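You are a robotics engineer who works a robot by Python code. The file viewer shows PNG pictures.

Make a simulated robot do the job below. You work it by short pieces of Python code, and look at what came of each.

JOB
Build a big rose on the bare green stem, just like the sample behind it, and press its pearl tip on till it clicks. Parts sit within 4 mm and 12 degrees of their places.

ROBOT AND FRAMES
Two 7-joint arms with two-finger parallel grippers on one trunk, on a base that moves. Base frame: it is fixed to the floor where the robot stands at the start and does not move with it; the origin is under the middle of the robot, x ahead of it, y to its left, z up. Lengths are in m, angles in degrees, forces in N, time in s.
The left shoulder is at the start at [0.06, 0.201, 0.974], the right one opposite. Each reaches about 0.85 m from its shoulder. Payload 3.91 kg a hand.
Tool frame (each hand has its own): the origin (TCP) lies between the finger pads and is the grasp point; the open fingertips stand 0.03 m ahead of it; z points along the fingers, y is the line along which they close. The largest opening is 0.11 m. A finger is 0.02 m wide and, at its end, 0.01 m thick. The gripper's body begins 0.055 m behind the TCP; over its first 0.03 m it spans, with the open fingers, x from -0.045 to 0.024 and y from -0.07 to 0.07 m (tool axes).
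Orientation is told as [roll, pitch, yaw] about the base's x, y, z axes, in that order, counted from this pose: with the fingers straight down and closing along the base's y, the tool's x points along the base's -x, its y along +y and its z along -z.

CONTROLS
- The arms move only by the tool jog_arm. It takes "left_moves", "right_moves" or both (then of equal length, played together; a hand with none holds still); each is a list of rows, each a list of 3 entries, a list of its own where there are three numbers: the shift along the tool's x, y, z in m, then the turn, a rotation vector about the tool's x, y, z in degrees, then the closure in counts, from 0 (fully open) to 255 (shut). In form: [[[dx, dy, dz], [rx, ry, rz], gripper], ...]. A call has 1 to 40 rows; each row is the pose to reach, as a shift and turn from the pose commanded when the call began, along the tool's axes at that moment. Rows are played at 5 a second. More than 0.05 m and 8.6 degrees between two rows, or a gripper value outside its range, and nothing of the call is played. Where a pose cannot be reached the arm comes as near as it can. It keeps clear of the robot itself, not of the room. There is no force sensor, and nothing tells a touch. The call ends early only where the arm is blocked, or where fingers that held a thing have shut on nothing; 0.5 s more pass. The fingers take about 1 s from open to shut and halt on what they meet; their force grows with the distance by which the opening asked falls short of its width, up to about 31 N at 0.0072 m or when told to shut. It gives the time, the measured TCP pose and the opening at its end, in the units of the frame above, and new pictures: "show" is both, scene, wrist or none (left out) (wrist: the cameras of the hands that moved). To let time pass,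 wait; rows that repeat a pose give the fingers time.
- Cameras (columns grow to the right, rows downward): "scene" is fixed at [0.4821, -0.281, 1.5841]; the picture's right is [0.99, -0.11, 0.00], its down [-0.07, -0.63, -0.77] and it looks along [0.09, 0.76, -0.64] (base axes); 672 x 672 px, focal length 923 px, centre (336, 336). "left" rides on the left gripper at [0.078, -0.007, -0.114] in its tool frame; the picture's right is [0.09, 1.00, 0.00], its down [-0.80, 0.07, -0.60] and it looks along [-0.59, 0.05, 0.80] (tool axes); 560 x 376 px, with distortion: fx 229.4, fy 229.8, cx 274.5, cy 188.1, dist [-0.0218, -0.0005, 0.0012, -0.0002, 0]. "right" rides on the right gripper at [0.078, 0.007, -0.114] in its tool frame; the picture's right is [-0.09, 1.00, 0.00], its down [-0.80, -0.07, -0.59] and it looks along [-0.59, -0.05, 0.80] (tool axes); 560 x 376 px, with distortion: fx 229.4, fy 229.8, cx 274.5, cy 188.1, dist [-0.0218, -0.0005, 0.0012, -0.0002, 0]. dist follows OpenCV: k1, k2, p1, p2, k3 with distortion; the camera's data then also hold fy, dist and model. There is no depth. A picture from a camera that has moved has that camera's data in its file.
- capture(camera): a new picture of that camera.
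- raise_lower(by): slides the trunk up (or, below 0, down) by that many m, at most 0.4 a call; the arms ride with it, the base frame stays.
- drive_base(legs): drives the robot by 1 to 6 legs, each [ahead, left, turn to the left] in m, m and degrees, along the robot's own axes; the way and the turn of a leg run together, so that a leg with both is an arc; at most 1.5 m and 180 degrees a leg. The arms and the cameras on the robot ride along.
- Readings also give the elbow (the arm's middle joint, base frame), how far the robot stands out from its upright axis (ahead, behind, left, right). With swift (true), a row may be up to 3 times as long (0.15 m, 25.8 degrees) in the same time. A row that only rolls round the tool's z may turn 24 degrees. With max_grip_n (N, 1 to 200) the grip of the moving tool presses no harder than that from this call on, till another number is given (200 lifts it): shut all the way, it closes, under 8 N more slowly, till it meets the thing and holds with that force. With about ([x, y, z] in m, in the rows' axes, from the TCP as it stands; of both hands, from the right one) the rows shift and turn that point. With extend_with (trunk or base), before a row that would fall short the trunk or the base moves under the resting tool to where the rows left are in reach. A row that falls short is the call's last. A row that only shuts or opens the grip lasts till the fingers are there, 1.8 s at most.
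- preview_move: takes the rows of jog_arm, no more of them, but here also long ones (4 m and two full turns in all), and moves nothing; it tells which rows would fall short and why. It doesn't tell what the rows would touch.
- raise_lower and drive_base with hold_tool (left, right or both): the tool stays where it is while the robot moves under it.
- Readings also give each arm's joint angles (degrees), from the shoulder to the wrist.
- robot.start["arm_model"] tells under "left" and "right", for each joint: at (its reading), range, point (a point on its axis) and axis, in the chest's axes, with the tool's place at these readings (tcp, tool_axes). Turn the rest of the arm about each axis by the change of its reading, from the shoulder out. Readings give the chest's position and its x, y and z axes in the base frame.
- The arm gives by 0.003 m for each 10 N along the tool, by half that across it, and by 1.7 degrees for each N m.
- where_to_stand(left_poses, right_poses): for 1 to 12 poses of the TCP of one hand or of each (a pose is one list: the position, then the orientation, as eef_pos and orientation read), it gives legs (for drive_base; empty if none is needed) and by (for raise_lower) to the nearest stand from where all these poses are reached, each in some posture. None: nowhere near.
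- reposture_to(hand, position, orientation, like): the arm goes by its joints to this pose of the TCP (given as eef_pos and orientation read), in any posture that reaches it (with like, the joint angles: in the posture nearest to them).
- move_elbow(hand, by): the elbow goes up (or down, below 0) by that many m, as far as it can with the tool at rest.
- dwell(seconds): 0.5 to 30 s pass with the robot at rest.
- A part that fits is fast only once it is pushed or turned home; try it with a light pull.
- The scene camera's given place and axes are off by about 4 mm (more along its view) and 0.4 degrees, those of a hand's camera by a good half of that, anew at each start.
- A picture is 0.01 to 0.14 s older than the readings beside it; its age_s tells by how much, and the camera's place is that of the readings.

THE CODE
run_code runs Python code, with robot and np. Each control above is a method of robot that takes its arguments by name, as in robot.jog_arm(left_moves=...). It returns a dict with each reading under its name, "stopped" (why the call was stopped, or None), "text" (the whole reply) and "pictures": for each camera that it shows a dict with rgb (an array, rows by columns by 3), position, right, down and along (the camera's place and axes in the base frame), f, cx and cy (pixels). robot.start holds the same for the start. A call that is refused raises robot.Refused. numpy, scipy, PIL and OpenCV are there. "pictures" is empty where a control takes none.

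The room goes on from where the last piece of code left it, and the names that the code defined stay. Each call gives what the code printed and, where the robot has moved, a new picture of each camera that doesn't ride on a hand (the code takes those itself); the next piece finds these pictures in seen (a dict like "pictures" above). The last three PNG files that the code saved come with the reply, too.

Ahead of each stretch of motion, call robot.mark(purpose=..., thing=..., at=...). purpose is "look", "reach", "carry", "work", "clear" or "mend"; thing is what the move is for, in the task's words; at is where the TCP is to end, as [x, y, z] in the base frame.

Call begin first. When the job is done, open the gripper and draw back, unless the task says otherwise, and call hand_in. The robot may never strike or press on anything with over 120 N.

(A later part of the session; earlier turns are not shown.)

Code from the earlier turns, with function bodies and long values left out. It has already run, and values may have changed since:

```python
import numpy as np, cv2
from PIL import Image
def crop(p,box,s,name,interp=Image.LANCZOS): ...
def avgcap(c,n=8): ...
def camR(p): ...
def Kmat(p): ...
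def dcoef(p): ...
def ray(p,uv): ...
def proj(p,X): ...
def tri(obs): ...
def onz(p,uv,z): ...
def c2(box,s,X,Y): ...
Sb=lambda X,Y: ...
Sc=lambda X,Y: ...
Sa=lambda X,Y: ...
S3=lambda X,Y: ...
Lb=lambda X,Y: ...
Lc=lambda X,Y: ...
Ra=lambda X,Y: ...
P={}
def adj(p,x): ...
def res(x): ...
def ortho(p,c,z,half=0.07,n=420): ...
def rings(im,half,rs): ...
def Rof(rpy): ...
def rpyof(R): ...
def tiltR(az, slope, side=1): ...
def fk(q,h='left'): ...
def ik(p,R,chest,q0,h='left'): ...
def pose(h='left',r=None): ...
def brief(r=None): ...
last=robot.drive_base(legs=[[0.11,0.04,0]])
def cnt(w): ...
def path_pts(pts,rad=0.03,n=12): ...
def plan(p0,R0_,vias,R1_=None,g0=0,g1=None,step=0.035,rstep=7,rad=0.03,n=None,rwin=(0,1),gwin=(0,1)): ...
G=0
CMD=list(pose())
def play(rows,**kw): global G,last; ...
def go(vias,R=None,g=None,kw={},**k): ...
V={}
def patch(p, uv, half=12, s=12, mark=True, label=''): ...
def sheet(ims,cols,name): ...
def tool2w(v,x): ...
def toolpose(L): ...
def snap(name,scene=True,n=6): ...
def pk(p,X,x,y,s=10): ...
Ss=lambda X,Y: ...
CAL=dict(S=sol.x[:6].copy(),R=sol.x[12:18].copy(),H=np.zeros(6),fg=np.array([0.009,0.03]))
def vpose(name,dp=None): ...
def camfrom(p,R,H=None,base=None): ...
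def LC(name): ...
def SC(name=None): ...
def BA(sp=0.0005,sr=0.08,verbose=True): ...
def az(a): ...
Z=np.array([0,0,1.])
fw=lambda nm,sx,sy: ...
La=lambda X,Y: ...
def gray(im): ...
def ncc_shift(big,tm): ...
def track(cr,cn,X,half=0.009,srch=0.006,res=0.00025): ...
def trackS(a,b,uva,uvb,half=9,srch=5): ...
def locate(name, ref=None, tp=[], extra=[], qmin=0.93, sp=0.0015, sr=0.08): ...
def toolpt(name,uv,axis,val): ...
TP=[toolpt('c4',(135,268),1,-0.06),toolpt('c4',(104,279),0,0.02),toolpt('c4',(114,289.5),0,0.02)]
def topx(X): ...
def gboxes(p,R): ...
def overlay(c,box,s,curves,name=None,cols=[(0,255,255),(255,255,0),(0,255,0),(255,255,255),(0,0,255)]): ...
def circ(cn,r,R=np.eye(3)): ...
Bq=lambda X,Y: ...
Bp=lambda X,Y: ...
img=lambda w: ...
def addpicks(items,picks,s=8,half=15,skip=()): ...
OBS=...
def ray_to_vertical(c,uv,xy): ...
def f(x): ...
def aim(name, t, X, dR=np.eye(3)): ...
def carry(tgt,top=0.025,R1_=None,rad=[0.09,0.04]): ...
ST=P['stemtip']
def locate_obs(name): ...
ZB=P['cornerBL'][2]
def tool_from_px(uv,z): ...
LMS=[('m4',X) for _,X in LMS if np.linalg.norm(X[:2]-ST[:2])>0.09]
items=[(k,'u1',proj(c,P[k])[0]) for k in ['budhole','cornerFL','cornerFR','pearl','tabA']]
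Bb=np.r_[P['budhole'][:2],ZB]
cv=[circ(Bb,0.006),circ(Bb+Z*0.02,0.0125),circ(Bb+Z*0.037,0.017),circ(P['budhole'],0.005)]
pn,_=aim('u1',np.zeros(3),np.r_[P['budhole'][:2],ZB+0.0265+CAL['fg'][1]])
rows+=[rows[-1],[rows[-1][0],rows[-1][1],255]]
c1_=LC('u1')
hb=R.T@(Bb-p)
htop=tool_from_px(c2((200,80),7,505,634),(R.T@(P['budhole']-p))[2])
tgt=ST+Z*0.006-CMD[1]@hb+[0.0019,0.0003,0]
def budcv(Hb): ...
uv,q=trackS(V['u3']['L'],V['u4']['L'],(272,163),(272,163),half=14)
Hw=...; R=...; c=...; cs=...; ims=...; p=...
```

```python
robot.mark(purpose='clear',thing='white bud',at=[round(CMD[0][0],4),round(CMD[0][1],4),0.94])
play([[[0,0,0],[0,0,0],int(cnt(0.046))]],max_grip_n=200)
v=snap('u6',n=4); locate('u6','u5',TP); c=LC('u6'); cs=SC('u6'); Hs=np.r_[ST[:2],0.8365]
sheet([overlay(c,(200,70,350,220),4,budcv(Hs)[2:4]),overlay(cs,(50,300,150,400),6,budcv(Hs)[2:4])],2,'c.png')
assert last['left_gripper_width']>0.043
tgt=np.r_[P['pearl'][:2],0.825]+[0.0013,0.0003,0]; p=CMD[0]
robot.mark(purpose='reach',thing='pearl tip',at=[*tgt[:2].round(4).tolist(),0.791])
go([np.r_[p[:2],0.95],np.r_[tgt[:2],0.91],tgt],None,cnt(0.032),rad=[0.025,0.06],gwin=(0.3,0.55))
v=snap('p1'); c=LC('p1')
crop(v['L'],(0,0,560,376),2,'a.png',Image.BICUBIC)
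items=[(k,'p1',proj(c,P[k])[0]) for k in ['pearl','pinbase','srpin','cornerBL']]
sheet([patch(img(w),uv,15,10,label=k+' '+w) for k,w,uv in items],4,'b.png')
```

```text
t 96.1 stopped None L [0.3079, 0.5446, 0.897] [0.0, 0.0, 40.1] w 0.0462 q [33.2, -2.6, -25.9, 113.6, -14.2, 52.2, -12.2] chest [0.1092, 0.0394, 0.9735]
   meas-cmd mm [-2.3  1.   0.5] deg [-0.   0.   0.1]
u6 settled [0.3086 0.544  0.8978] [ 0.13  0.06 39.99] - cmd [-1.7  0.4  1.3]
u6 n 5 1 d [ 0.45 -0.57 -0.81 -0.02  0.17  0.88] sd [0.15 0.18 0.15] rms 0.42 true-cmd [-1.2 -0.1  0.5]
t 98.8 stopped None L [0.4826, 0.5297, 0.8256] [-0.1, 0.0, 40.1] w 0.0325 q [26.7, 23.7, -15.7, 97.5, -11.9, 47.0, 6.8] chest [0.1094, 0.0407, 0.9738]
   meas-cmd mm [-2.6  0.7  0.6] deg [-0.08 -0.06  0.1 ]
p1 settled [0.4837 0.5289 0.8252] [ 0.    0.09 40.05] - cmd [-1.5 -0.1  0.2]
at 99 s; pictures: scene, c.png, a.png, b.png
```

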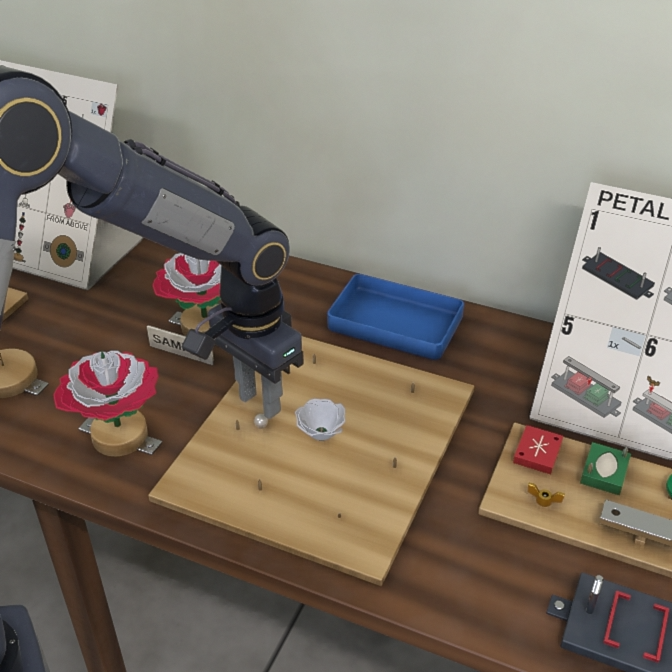

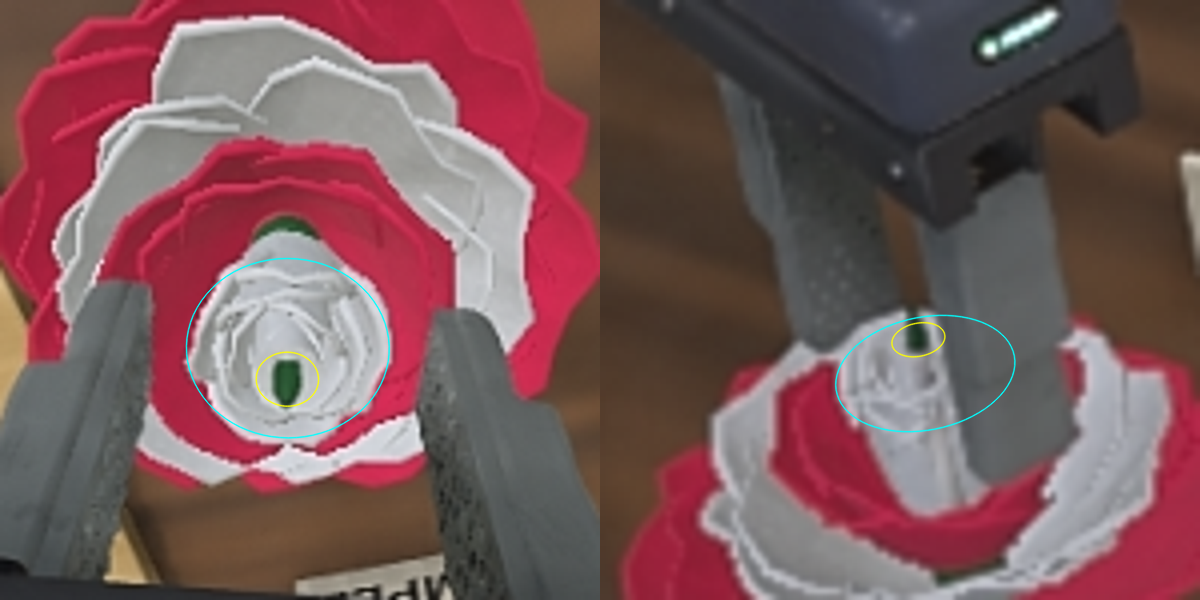

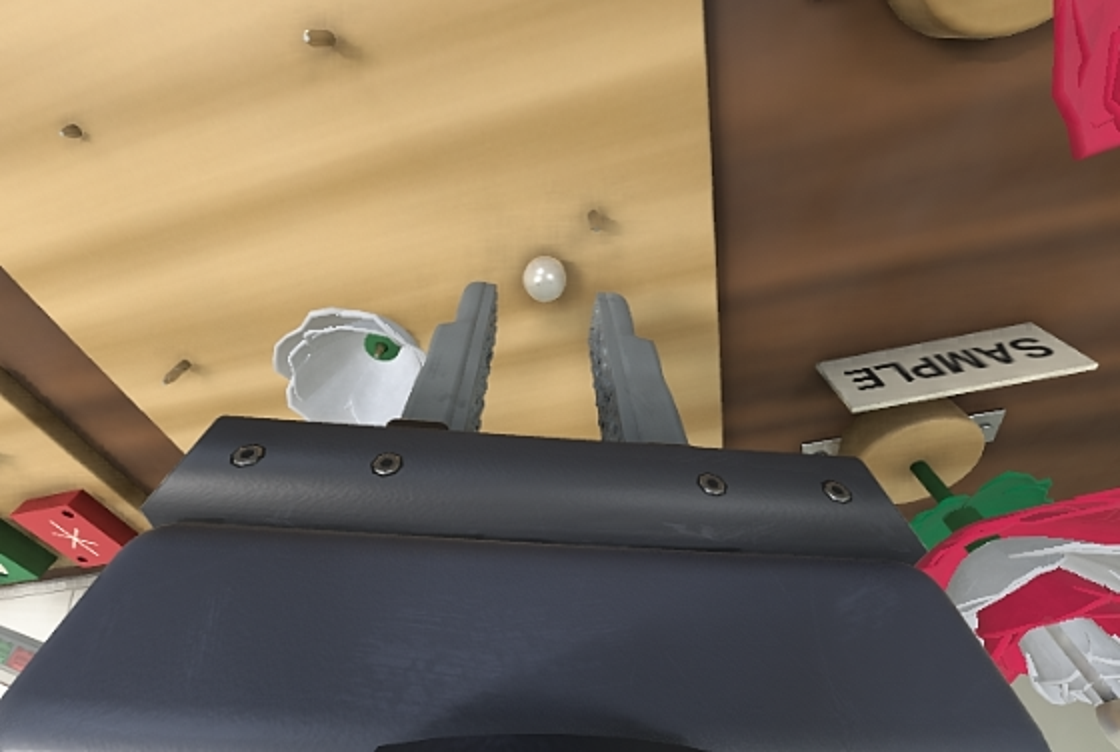

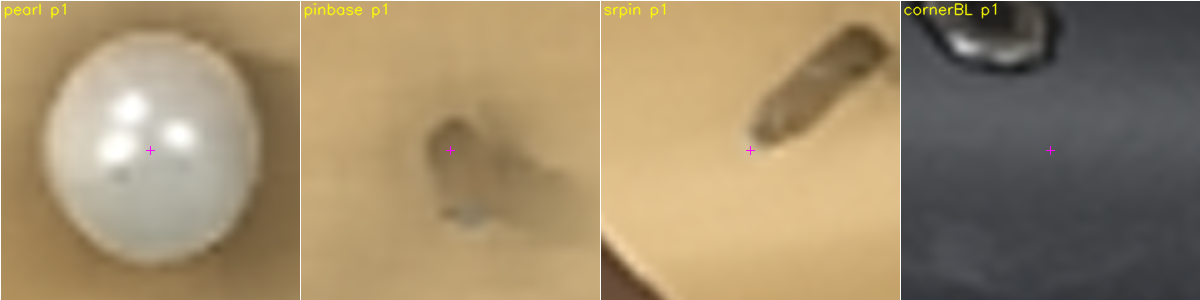

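```python
addpicks(items,[(152,148),(450,142),(759,139),None],s=10); locate_obs('p1')
pn,_=aim('p1',np.zeros(3),np.r_[P['pearl'][:2],ZB+0.0025+CAL['fg'][1]])
rows=plan(*CMD,[pn+Z*0.02,pn],g0=G,step=0.01,rad=0.012)
play(rows)
v=snap('p2',n=4); c1_=LC('p1')
LM=[('p1',onz(c1_,np.array(uv)/2,z)) for uv,z in [((72,131),0.764),((320,38),0.768),((177,371),0.769),((596,220),0.767)]]
locate('p2','p1',TP,qmin=0.8); c=LC('p2'); print(vpose('p2')[0]-P['pearl'])
ims=[patch(c,proj(c,P['pearl'])[0],40,7),patch(SC('p2'),proj(SC(),P['pearl'])[0],40,7)]
uv0=proj(c,P['pearl'])[0]
play([[[0,0,0],[0,0,0],255]],max_grip_n=12)
v=snap('p3',n=4); locate('p3','p2',TP,qmin=0.8); c=LC('p3'); print(vpose('p3')[0]-P['pearl'])
ims+=[patch(c,uv0,40,7),patch(SC('p3'),proj(SC(),P['pearl'])[0],40,7)]
sheet(ims,2,'a.png')
```

```text
p1 [ 0.16  0.03  1.05 -0.22 -0.42  0.23] [-0.1 -1.8  0.2  0.7 -0.1  0.6]
t 100.1 stopped None L [0.4833, 0.5287, 0.792] [0.0, 0.0, 40.1] w 0.0324 q [28.2, 27.8, -15.6, 98.2, -11.3, 42.0, 6.4] chest [0.1093, 0.0407, 0.9738]
   meas-cmd mm [-2.  -0.1  1.9] deg [-0.   0.   0.1]
p2 settled [0.4833 0.5299 0.7915] [ 0.06  0.1  40.01] - cmd [-2.   1.   1.4]
p2 n 1 2 d [ 0.46 -1.04  2.27  0.13 -0.7   0.32] sd [0.27 0.23 0.33] rms 0.82 true-cmd [-1.6 -0.   3.7]
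[-0.0002  0.0001  0.0239]
t 101.4 stopped None L [0.4847, 0.5284, 0.7924] [-0.1, 0.0, 40.0] w 0.0162 q [28.1, 27.8, -15.7, 98.2, -11.4, 41.9, 6.5] chest [0.1093, 0.0406, 0.9738]
   meas-cmd mm [-0.6 -0.4  2.3] deg [-0.08 -0.06  0.  ]
p3 settled [0.4832 0.5282 0.792 ] [ 0.04 -0.01 40.04] - cmd [-2.  -0.7  1.9]
p3 n 2 3 d [ 1.21 -0.21  1.5  -0.2  -0.14  1.26] sd [0.13 0.15 0.27] rms 1.01 true-cmd [-0.8 -0.9  3.4]
[ 0.0005 -0.0008  0.0235]
at 101 s; pictures: scene, a.png
```

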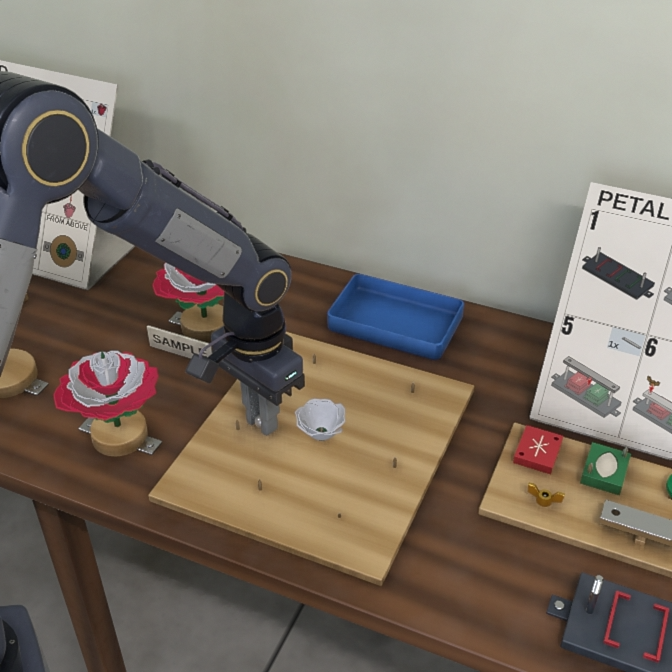

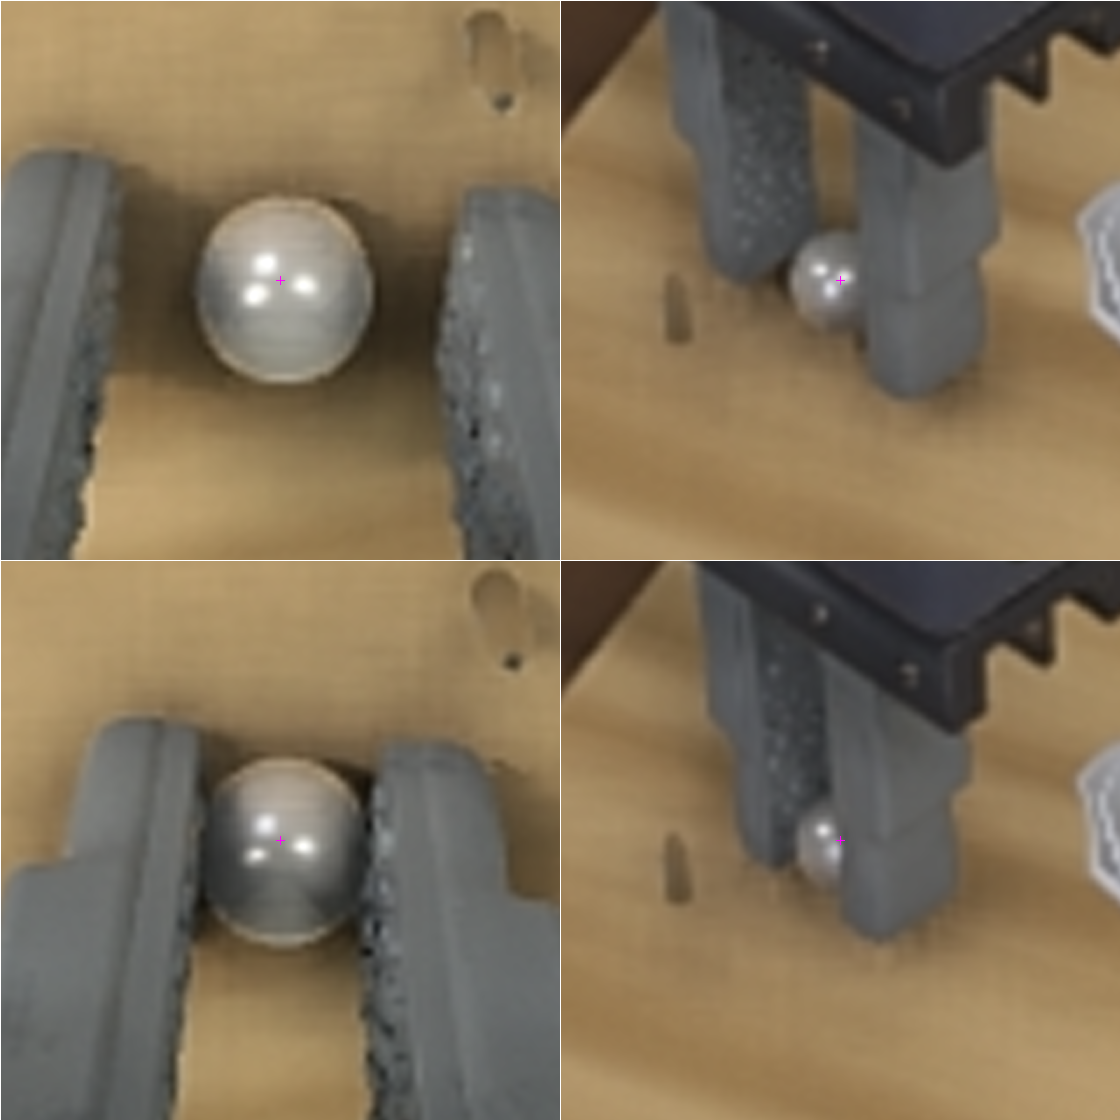

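```python
uvp=uv0+(np.array([283,851])%560-280)/7; pt=tool_from_px(uvp,0.0222); print(uvp,pt)
tgt=ST+Z*0.016-CMD[1]@pt+[0.0016,0.0004,0]
robot.mark(purpose='carry',thing='pearl tip',at=(tgt-Z*0.012).round(4).tolist())
carry(tgt,top=0.022,rad=[0.06,0.035]); v=snap('p4')
LM=LMS; p,R=locate('p4','u4',TP); c=LC('p4'); cs=SC('p4'); Pw=p+R@pt; print((Pw-ST)*1000)
def sph(c,X,r):
    d=X-c['position']; d/=np.linalg.norm(d); a=np.cross(d,Z); a/=np.linalg.norm(a); return circ(X,r,np.c_[a,np.cross(d,a),d])
def pview(name,Pw):
    c=LC(name); cs=SC(name)
    return [overlay(c,(235,105,310,180),8,[sph(c,Pw,0.0085),ST[None],np.array([Pw,Pw-Z*0.02])]),overlay(cs,(75,315,135,375),10,[sph(cs,Pw,0.0085),ST[None]])]
sheet(pview('p4',Pw),2,'a.png')
```

```text
[272.1277 161.0385] [-0.0004  0.0001  0.0222]
15 every row is in reach
t 104.8 stopped None L [0.3071, 0.5423, 0.9293] [-0.2, 0.0, 40.0] w 0.0161 q [30.5, -6.5, -25.9, 111.3, -15.9, 58.6, -10.3] chest [0.1089, 0.0407, 0.9738]
   meas-cmd mm [-2.7 -0.5  1.4] deg [-0.15 -0.13  0.  ]
p4 settled [0.3074 0.5434 0.9278] [-0.02  0.06 40.11] - cmd [-2.3  0.6 -0.2]
p4 n 4 1 d [ 0.7  -1.17 -0.11  0.08 -0.66 -0.87] sd [0.16 0.22 0.19] rms 0.46 true-cmd [-1.6 -0.6 -0.3]
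[-0.014  -0.1746 15.7328]
at 105 s; pictures: scene, a.png
```

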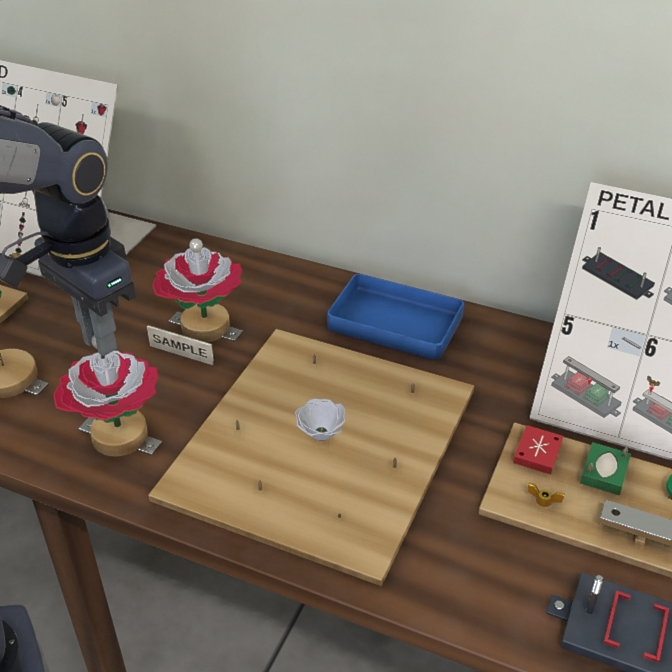

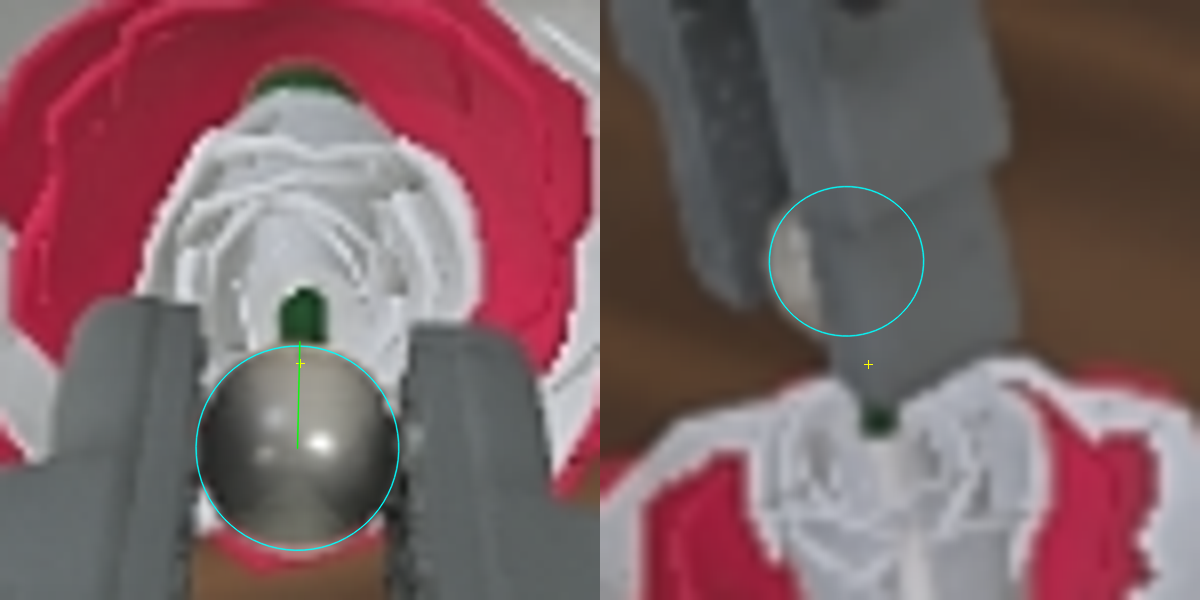

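```python
p=CMD[0]+[0,0.0004,0]
robot.mark(purpose='work',thing='pearl tip',at=(p-Z*0.015).round(4).tolist())
go([p-Z*0.004,p-Z*0.014],step=0.003,rad=0.002,kw=dict(max_grip_n=200))
def pcheck(name,ref):
    v=snap(name,n=3); p,R=locate(name,ref,TP); Pw=p+R@pt; print('pearl if not slipped',Pw,(Pw-ST)*1000); return pview(name,Pw)
sheet(pcheck('p5','p4'),2,'a.png')
```

```text
t 106.3 stopped None L [0.3071, 0.5437, 0.9172] [-0.2, 0.0, 40.1] w 0.0156 q [30.9, -5.0, -26.7, 112.1, -15.2, 56.2, -11.1] chest [0.1095, 0.0388, 0.9742]
   meas-cmd mm [-2.7  0.5  3.3] deg [-0.15 -0.13  0.1 ]
p5 settled [0.3073 0.5436 0.9162] [ 0.03 -0.02 40.01] - cmd [-2.5  0.4  2.3]
p5 n 5 2 d [ 0.45 -0.48  0.2  -1.54  0.67  0.4 ] sd [0.16 0.21 0.18] rms 0.65 true-cmd [-2.  -0.1  2.5]
pearl if not slipped [0.3079 0.5434 0.8942] [-0.435   0.6891  4.4536]
at 106 s; pictures: scene, a.png
```

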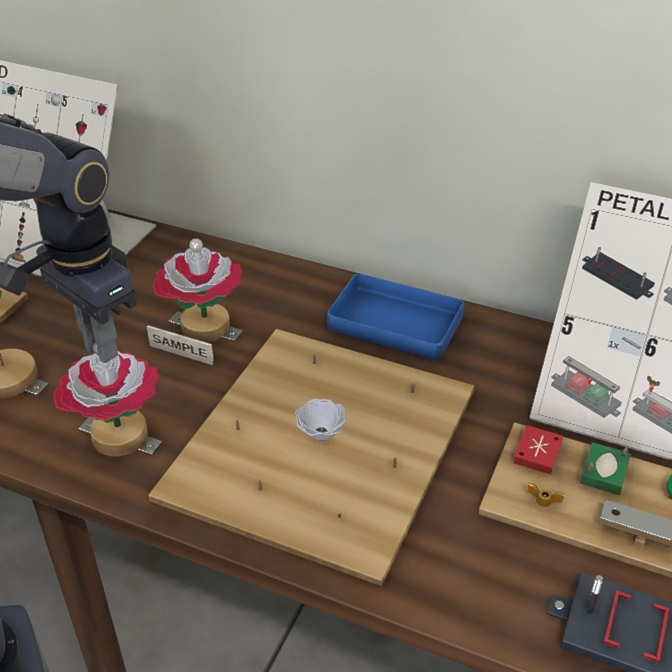

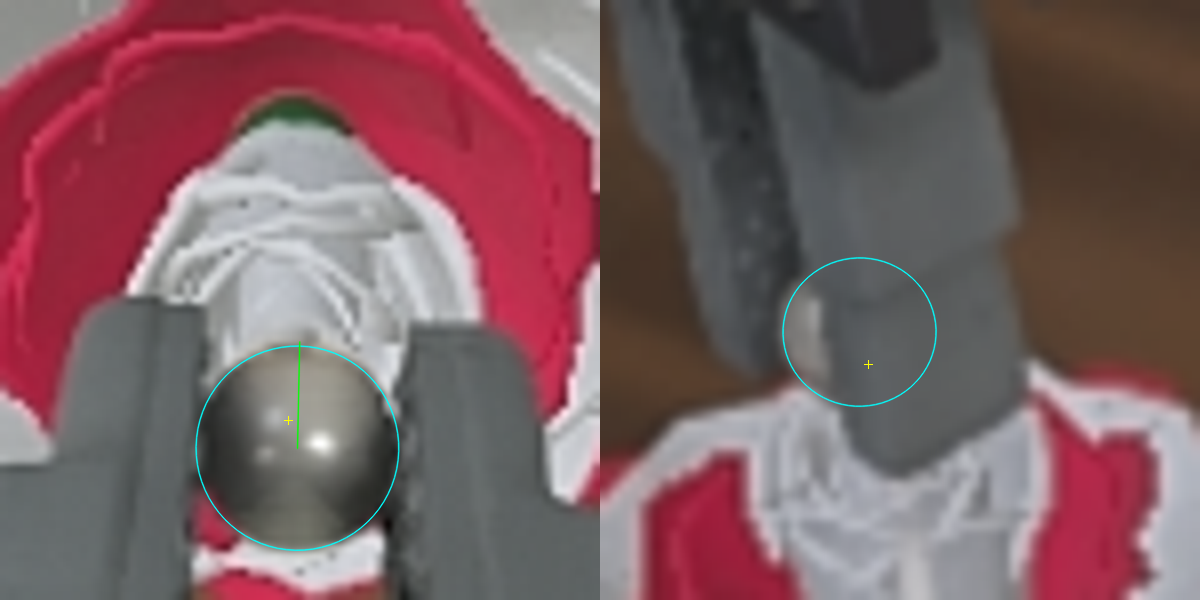

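```python
p=CMD[0]+[0.0004,-0.0006,0]
go([p-Z*0.001,p-Z*0.005],step=0.0017,rad=0.0005)
sheet(pcheck('p6','p5'),2,'a.png')
```

```text
t 107.4 stopped None L [0.3079, 0.5425, 0.9125] [-0.1, -0.1, 40.1] w 0.0156 q [31.0, -4.6, -26.8, 112.7, -15.2, 55.0, -11.0] chest [0.1095, 0.039, 0.9741]
   meas-cmd mm [-2.3 -0.1  3.6] deg [-0.01 -0.14  0.1 ]
p6 settled [0.3068 0.5416 0.911 ] [ 0.06 -0.16 40.03] - cmd [-3.4 -1.   2. ]
p6 n 5 3 d [ 1.78  0.8   0.47 -0.33  0.38  0.52] sd [0.13 0.18 0.16] rms 0.61 true-cmd [-1.6 -0.2  2.5]
pearl if not slipped [0.3088 0.5428 0.8892] [ 0.3937  0.0814 -0.4872]
at 107 s; pictures: scene, a.png
```

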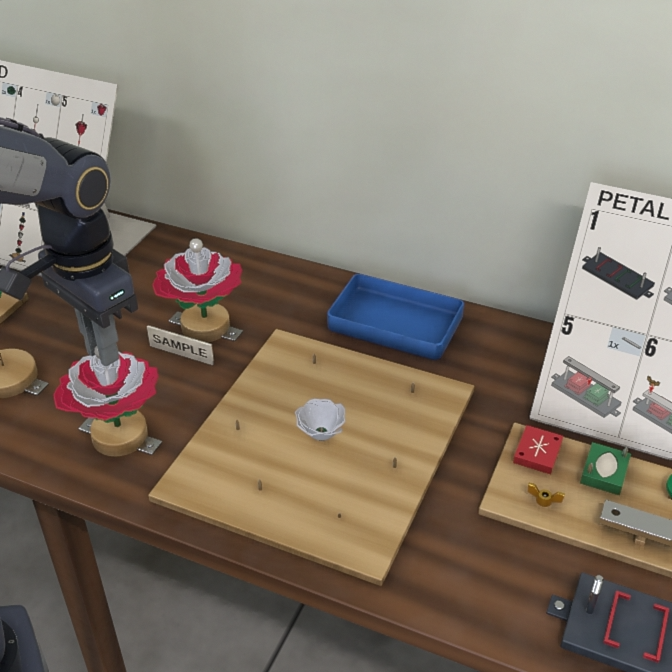

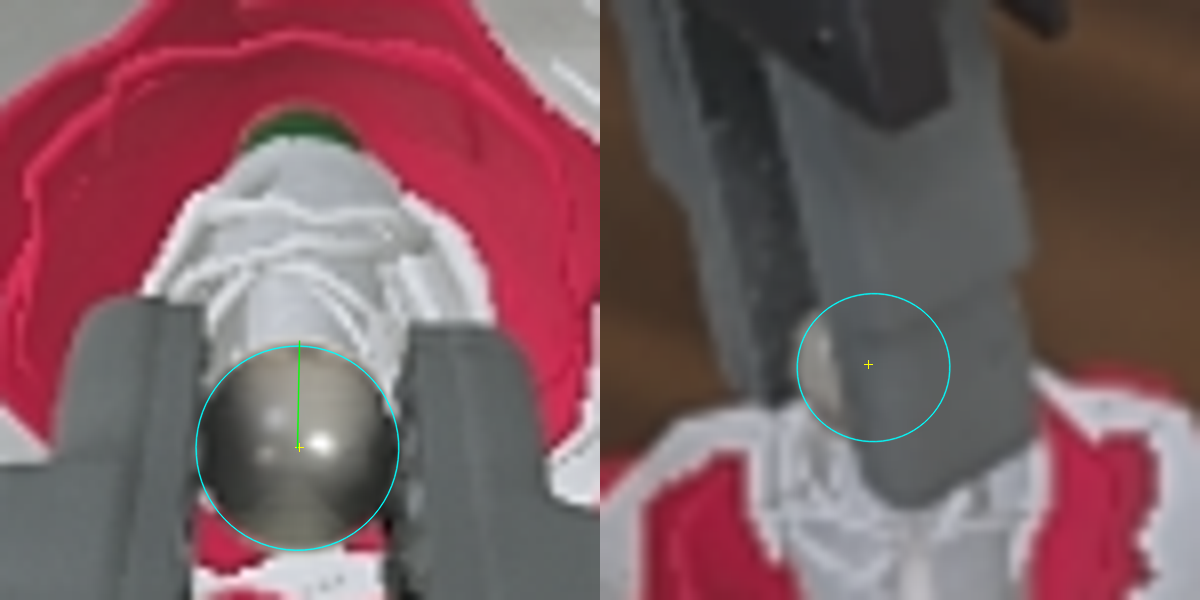

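```python
go([CMD[0]-Z*0.004],step=0.002)
sheet(pcheck('p7','p6'),2,'a.png')
```

```text
t 108.3 stopped None L [0.3073, 0.5417, 0.9109] [-0.1, -0.3, 40.1] w 0.0156 q [31.1, -4.4, -26.9, 112.7, -15.0, 54.7, -11.3] chest [0.1095, 0.0384, 0.9743]
   meas-cmd mm [-2.9 -0.9  6. ] deg [ 0.12 -0.29  0.1 ]
p7 settled [0.3087 0.543  0.9102] [ 0.12 -0.07 40.01] - cmd [-1.5  0.4  5.3]
p7 n 5 3 d [-0.07 -0.62 -0.11 -0.04 -0.71  0.25] sd [0.12 0.17 0.15] rms 0.49 true-cmd [-1.6 -0.2  5.2]
pearl if not slipped [0.3088 0.5427 0.8879] [ 0.4389  0.0376 -1.773 ]
at 108 s; pictures: scene, a.png
```

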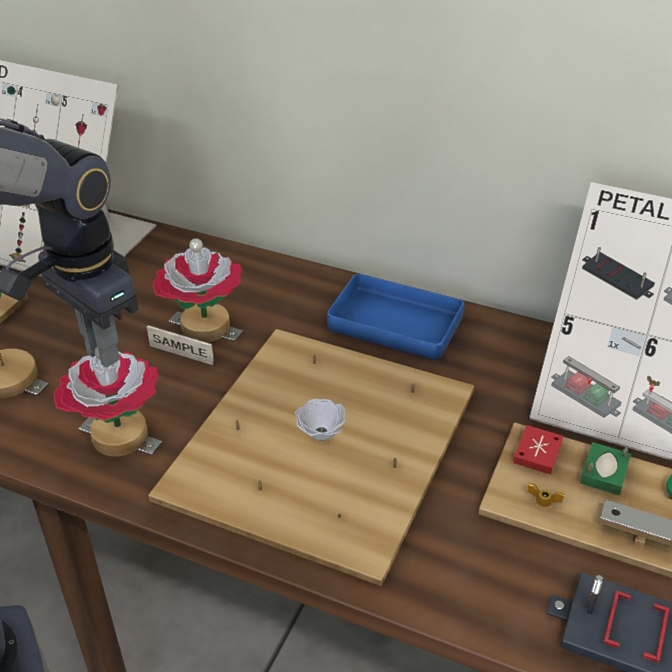

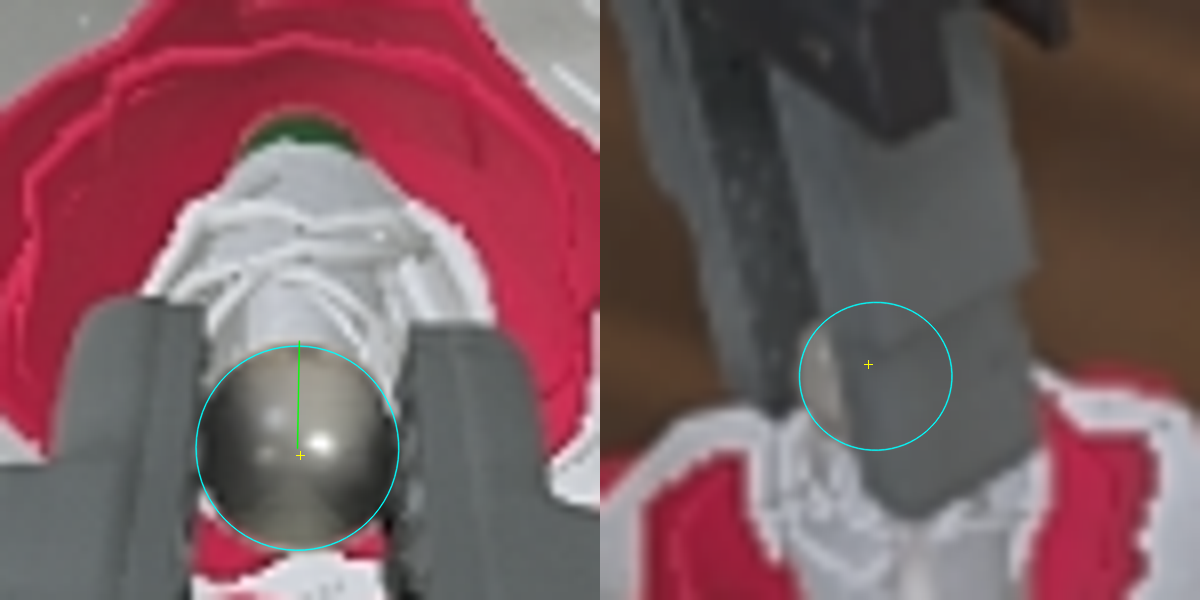

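```python
robot.mark(purpose='work',thing='pearl tip',at=(CMD[0]+Z*0.0092).round(4).tolist())
go([CMD[0]+Z*0.0092],step=0.003)
sheet(pcheck('p8','p7'),2,'a.png')
```

```text
t 109.3 stopped None L [0.3073, 0.5426, 0.9127] [-0.2, -0.1, 40.0] w 0.0156 q [30.9, -4.8, -26.8, 112.7, -15.2, 55.2, -11.0] chest [0.1097, 0.0408, 0.9734]
   meas-cmd mm [-2.9  0.  -1.4] deg [-0.09 -0.21  0.  ]
p8 settled [0.3077 0.5431 0.9113] [ 0.03 -0.06 40.14] - cmd [-2.4  0.6 -2.8]
p8 n 5 3 d [ 0.64 -0.7   0.32 -0.12 -0.25 -0.91] sd [0.11 0.16 0.14] rms 0.26 true-cmd [-1.8 -0.1 -2.5]
pearl if not slipped [0.3086 0.5428 0.8894] [ 0.2269  0.0971 -0.2669]
at 109 s; pictures: scene, a.png
```

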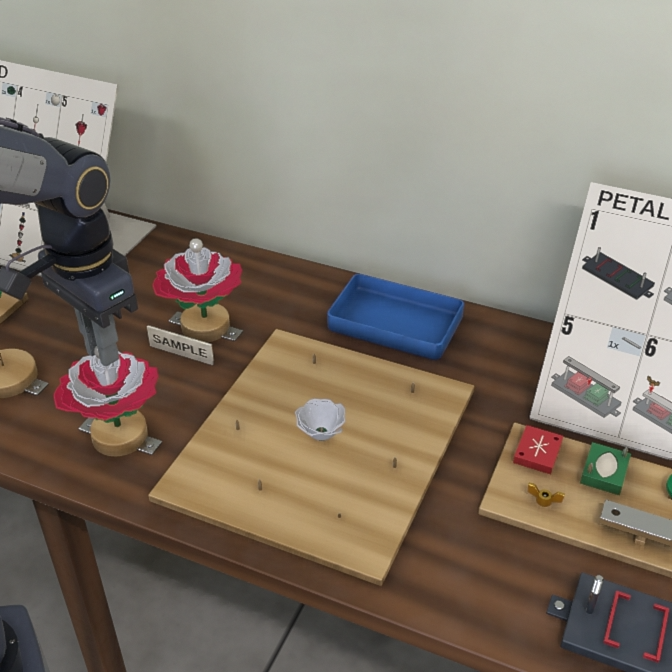

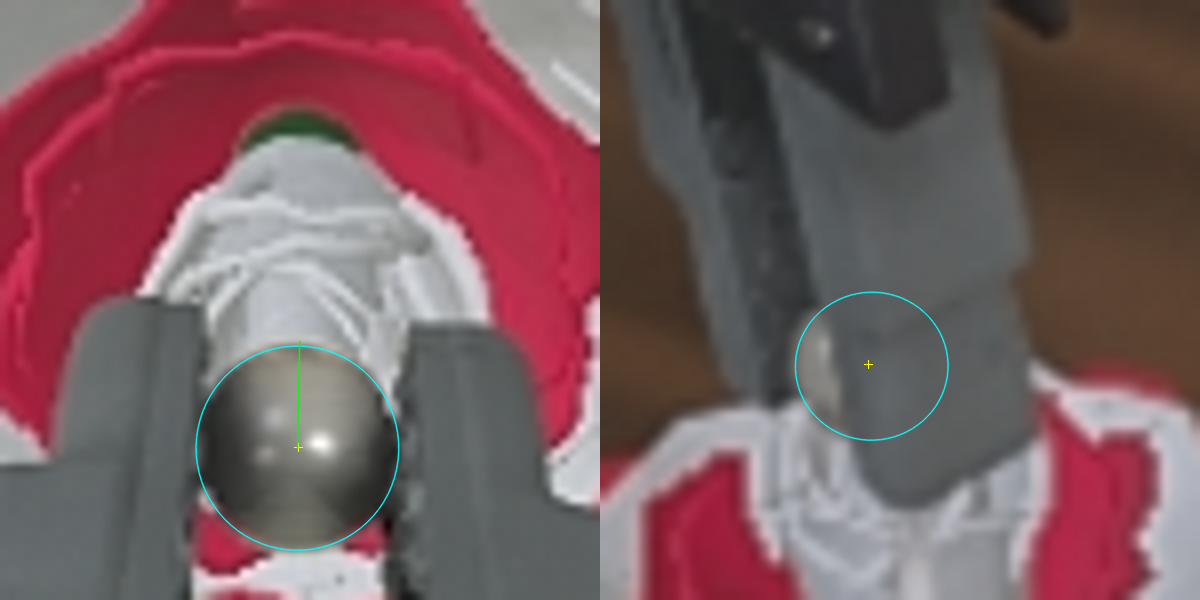

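```python
p=CMD[0]; end=p+[0.0,-0.0,0.11]
robot.mark(purpose='clear',thing='pearl tip',at=end.round(4).tolist())
play([[[0,0,0.0027],[0,0,0],255],[[0,0,0.0027],[0,0,0],int(cnt(0.04))]])
assert last['left_gripper_width']>0.03
go([end],None,0,step=0.03,gwin=(0.25,0.7))
v=snap('end'); locate('end','p4',TP)
crop(v['S'],(40,220,270,470),5,'a.png',Image.BICUBIC); crop(v['L'],(170,20,380,220),5,'b.png',Image.BICUBIC)
cs=SC('end'); SP=np.array([0.4175,0.7475,0])
Image.fromarray(np.vstack([np.hstack([rings(ortho(cs,cc,z),0.07,[r]) for z,r in [(0.840,0.058),(0.852,0.045),(0.864,0.03)]]) for cc in [ST,SP]])).save('c.png')
```

```text
t 110.2 stopped None L [0.3074, 0.5408, 0.9132] [-0.1, 0.0, 40.0] w 0.0404 q [30.9, -4.7, -26.7, 112.7, -15.2, 55.2, -10.9] chest [0.1095, 0.0403, 0.9736]
   meas-cmd mm [-2.8 -1.8  1.8] deg [-0.08 -0.06  0.  ]
t 112.4 stopped None L [0.3068, 0.5431, 1.023] [-0.2, -0.1, 40.0] w 0.1101 q [28.4, -13.4, -20.4, 99.9, -17.9, 77.6, -7.4] chest [0.1094, 0.0403, 0.9736]
   meas-cmd mm [-3.4  0.5 -1.1] deg [-0.09 -0.21  0.  ]
end settled [0.3076 0.5441 1.0229] [ 0.   -0.07 39.99] - cmd [-2.5  1.5 -1.2]
end n 4 1 d [-0.06 -1.19  0.59  0.67 -0.89  1.4 ] sd [0.18 0.34 0.27] rms 0.6 true-cmd [-2.6  0.3 -0.6]
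at 112 s; pictures: scene, a.png, b.png, c.png
```

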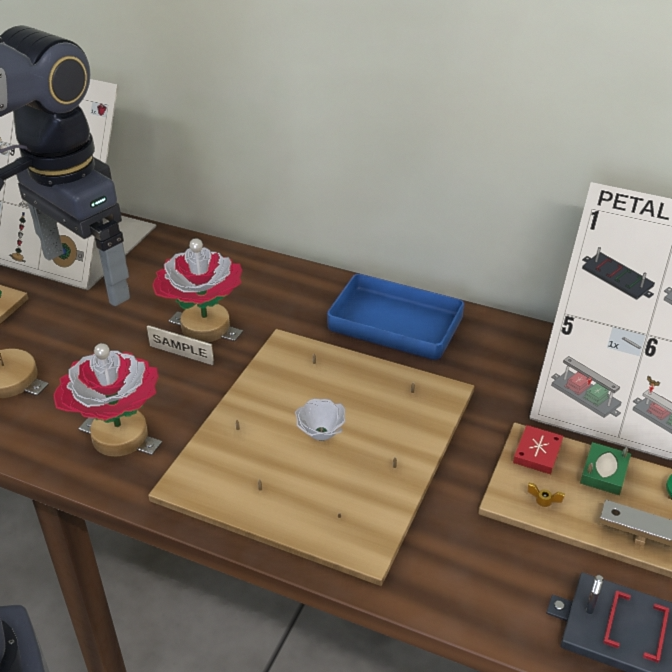

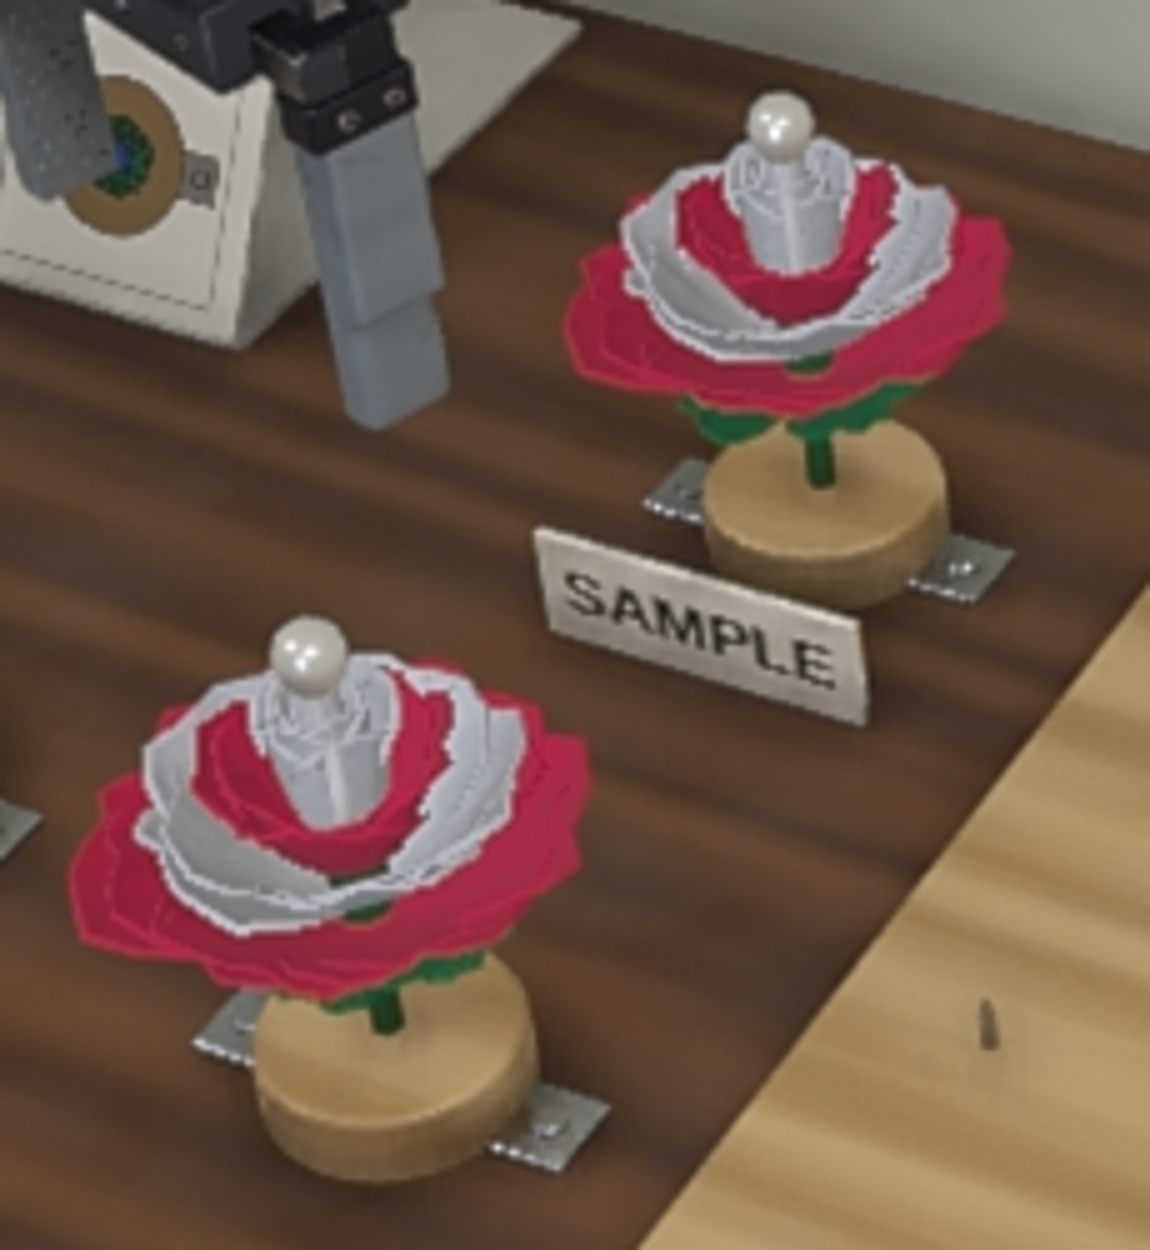

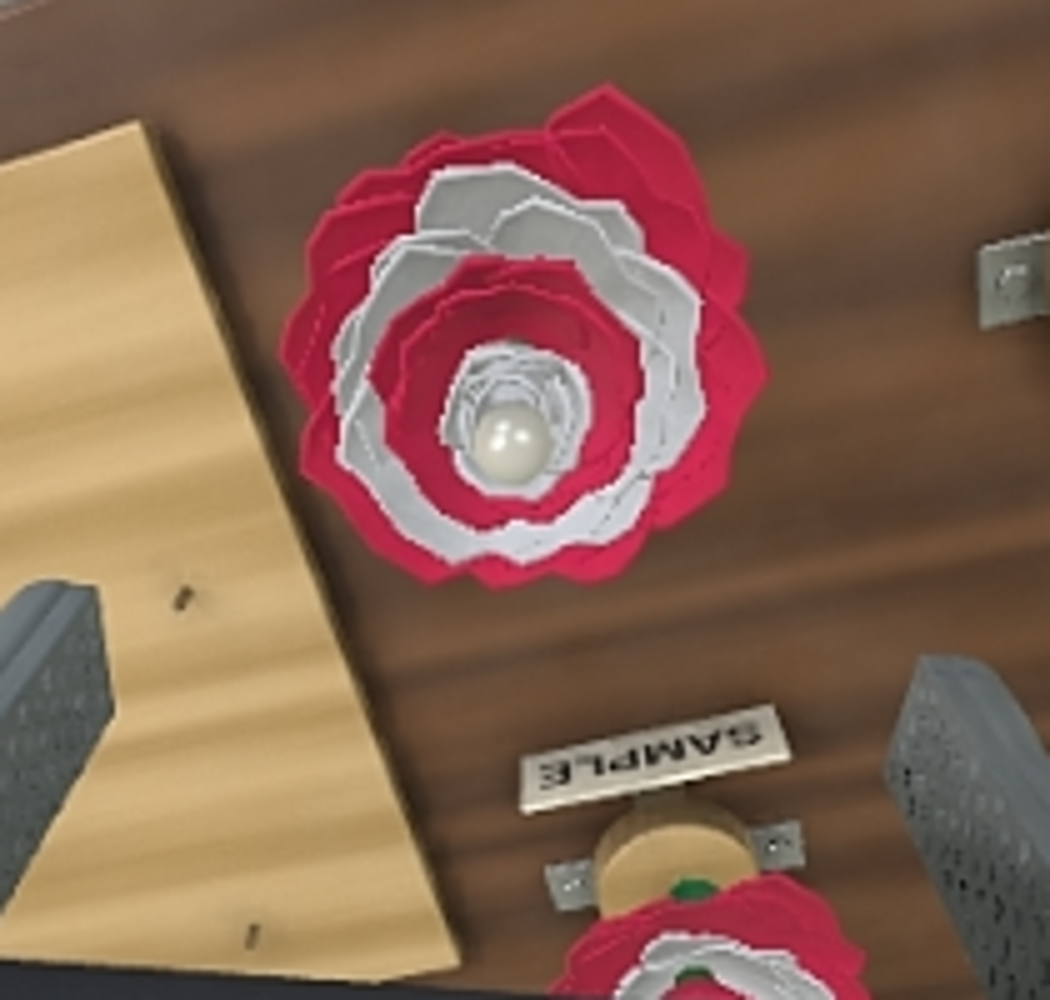

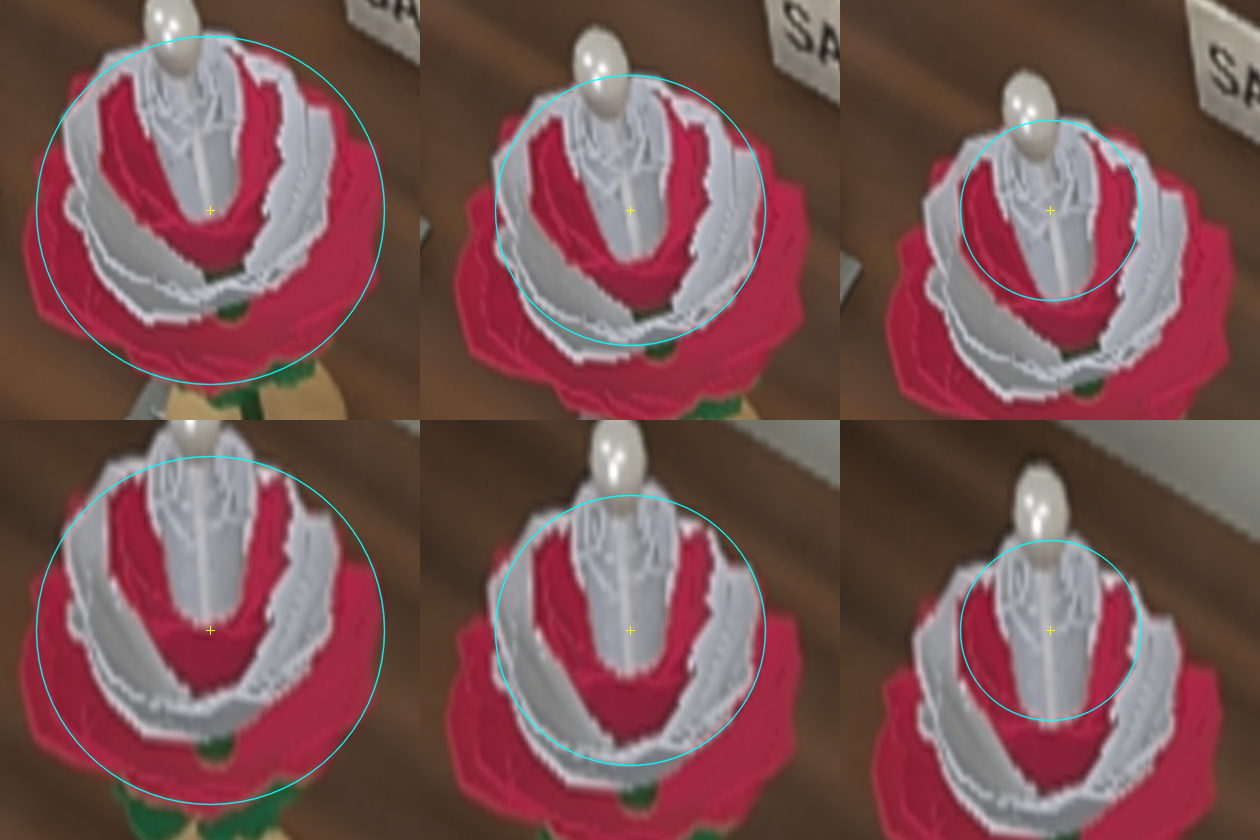

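```python
E=lambda X,Y:c2((40,220),5,X,Y)
Pm,e=tri([(cs,E(309,655)),(LC('end'),c2((170,20),5,511,441))]); print('my pearl',Pm,e)
Ps,e=tri([(cs,E(780,124)),(LC('0'),Lb(985,867)),(LC('b8'),c2((290,140),10,805,630)),(LC('u1'),np.array([1078,700])/2)]); print('sample pearl',Ps,e)
sb,e=tri([(cs,E(822,482)),(LC('m1'),np.array([962,198])/2),(LC('p1'),np.array([918,468])/2),(LC('u1'),np.array([929,509])/2)]); print('sample stem foot',sb,e, ray_to_vertical(cs,E(780,124),sb), ray_to_vertical(cs,E(388,1025),ST))
ims=[rings(ortho(cc,sb,0.812,0.05,400),0.05,[0.036]) for cc in [cs,LC('m1'),LC('u1'),LC('p1')]]+[rings(ortho(LC('c1'),P['calyxhole'],0.7735,0.05,400),0.05,[0.036]),rings(ortho(LC('b4'),ST,0.812,0.05,400),0.05,[0.036])]
sheet(ims,3,'a.png')
```

```text
my pearl [0.3083 0.542  0.8908] [array([-0.2,  0.1]), array([-0.1,  0.2])]
sample pearl [0.4168 0.7457 0.8913] [array([-0.1,  0.1]), array([-0. ,  0.2]), array([ 0. , -0.1]), array([-0.,  0.])]
sample stem foot [0.4179 0.7438 0.7727] [array([ 0.5, -0.6]), array([ 2.6, -0.8]), array([-0.4, -0.1]), array([-1.1, -0.8])] [0.417  0.7437 0.8928] [0.3082 0.5427 0.7703]
at 112 s; pictures: a.png
```

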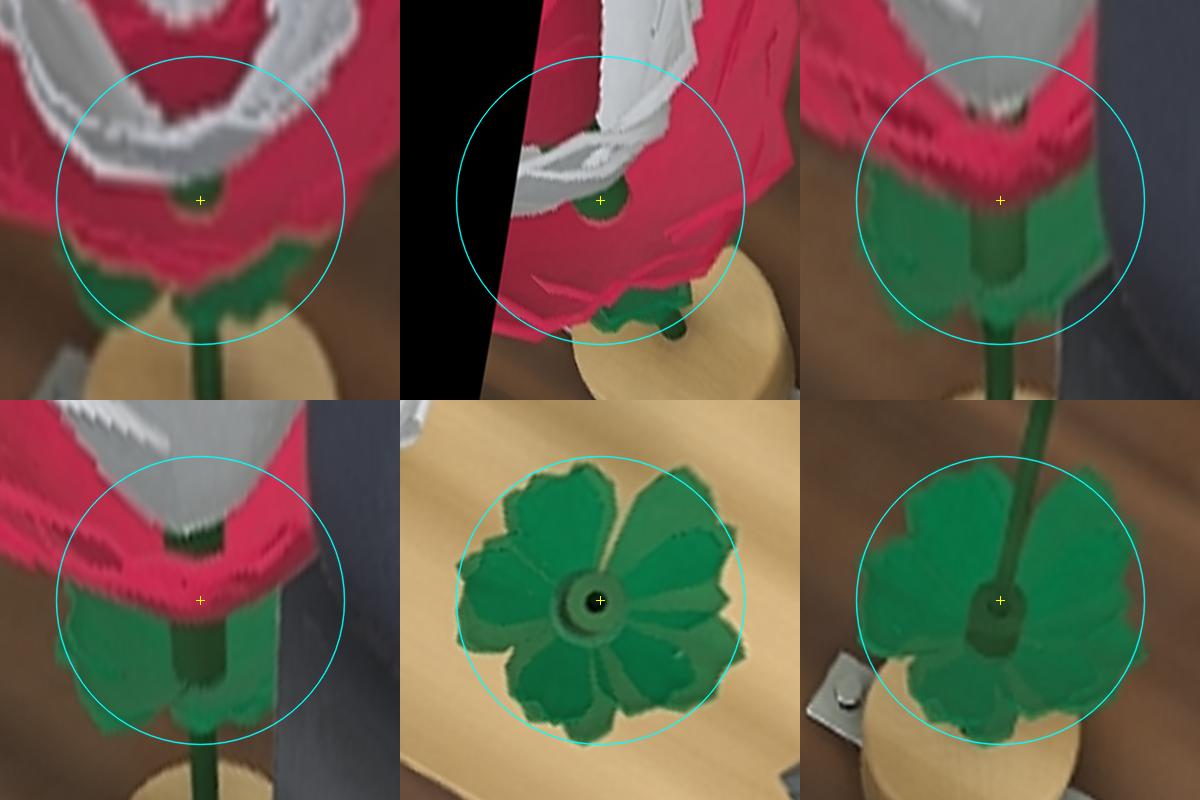

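Request:
hand_in()

```text
Handed in.
```

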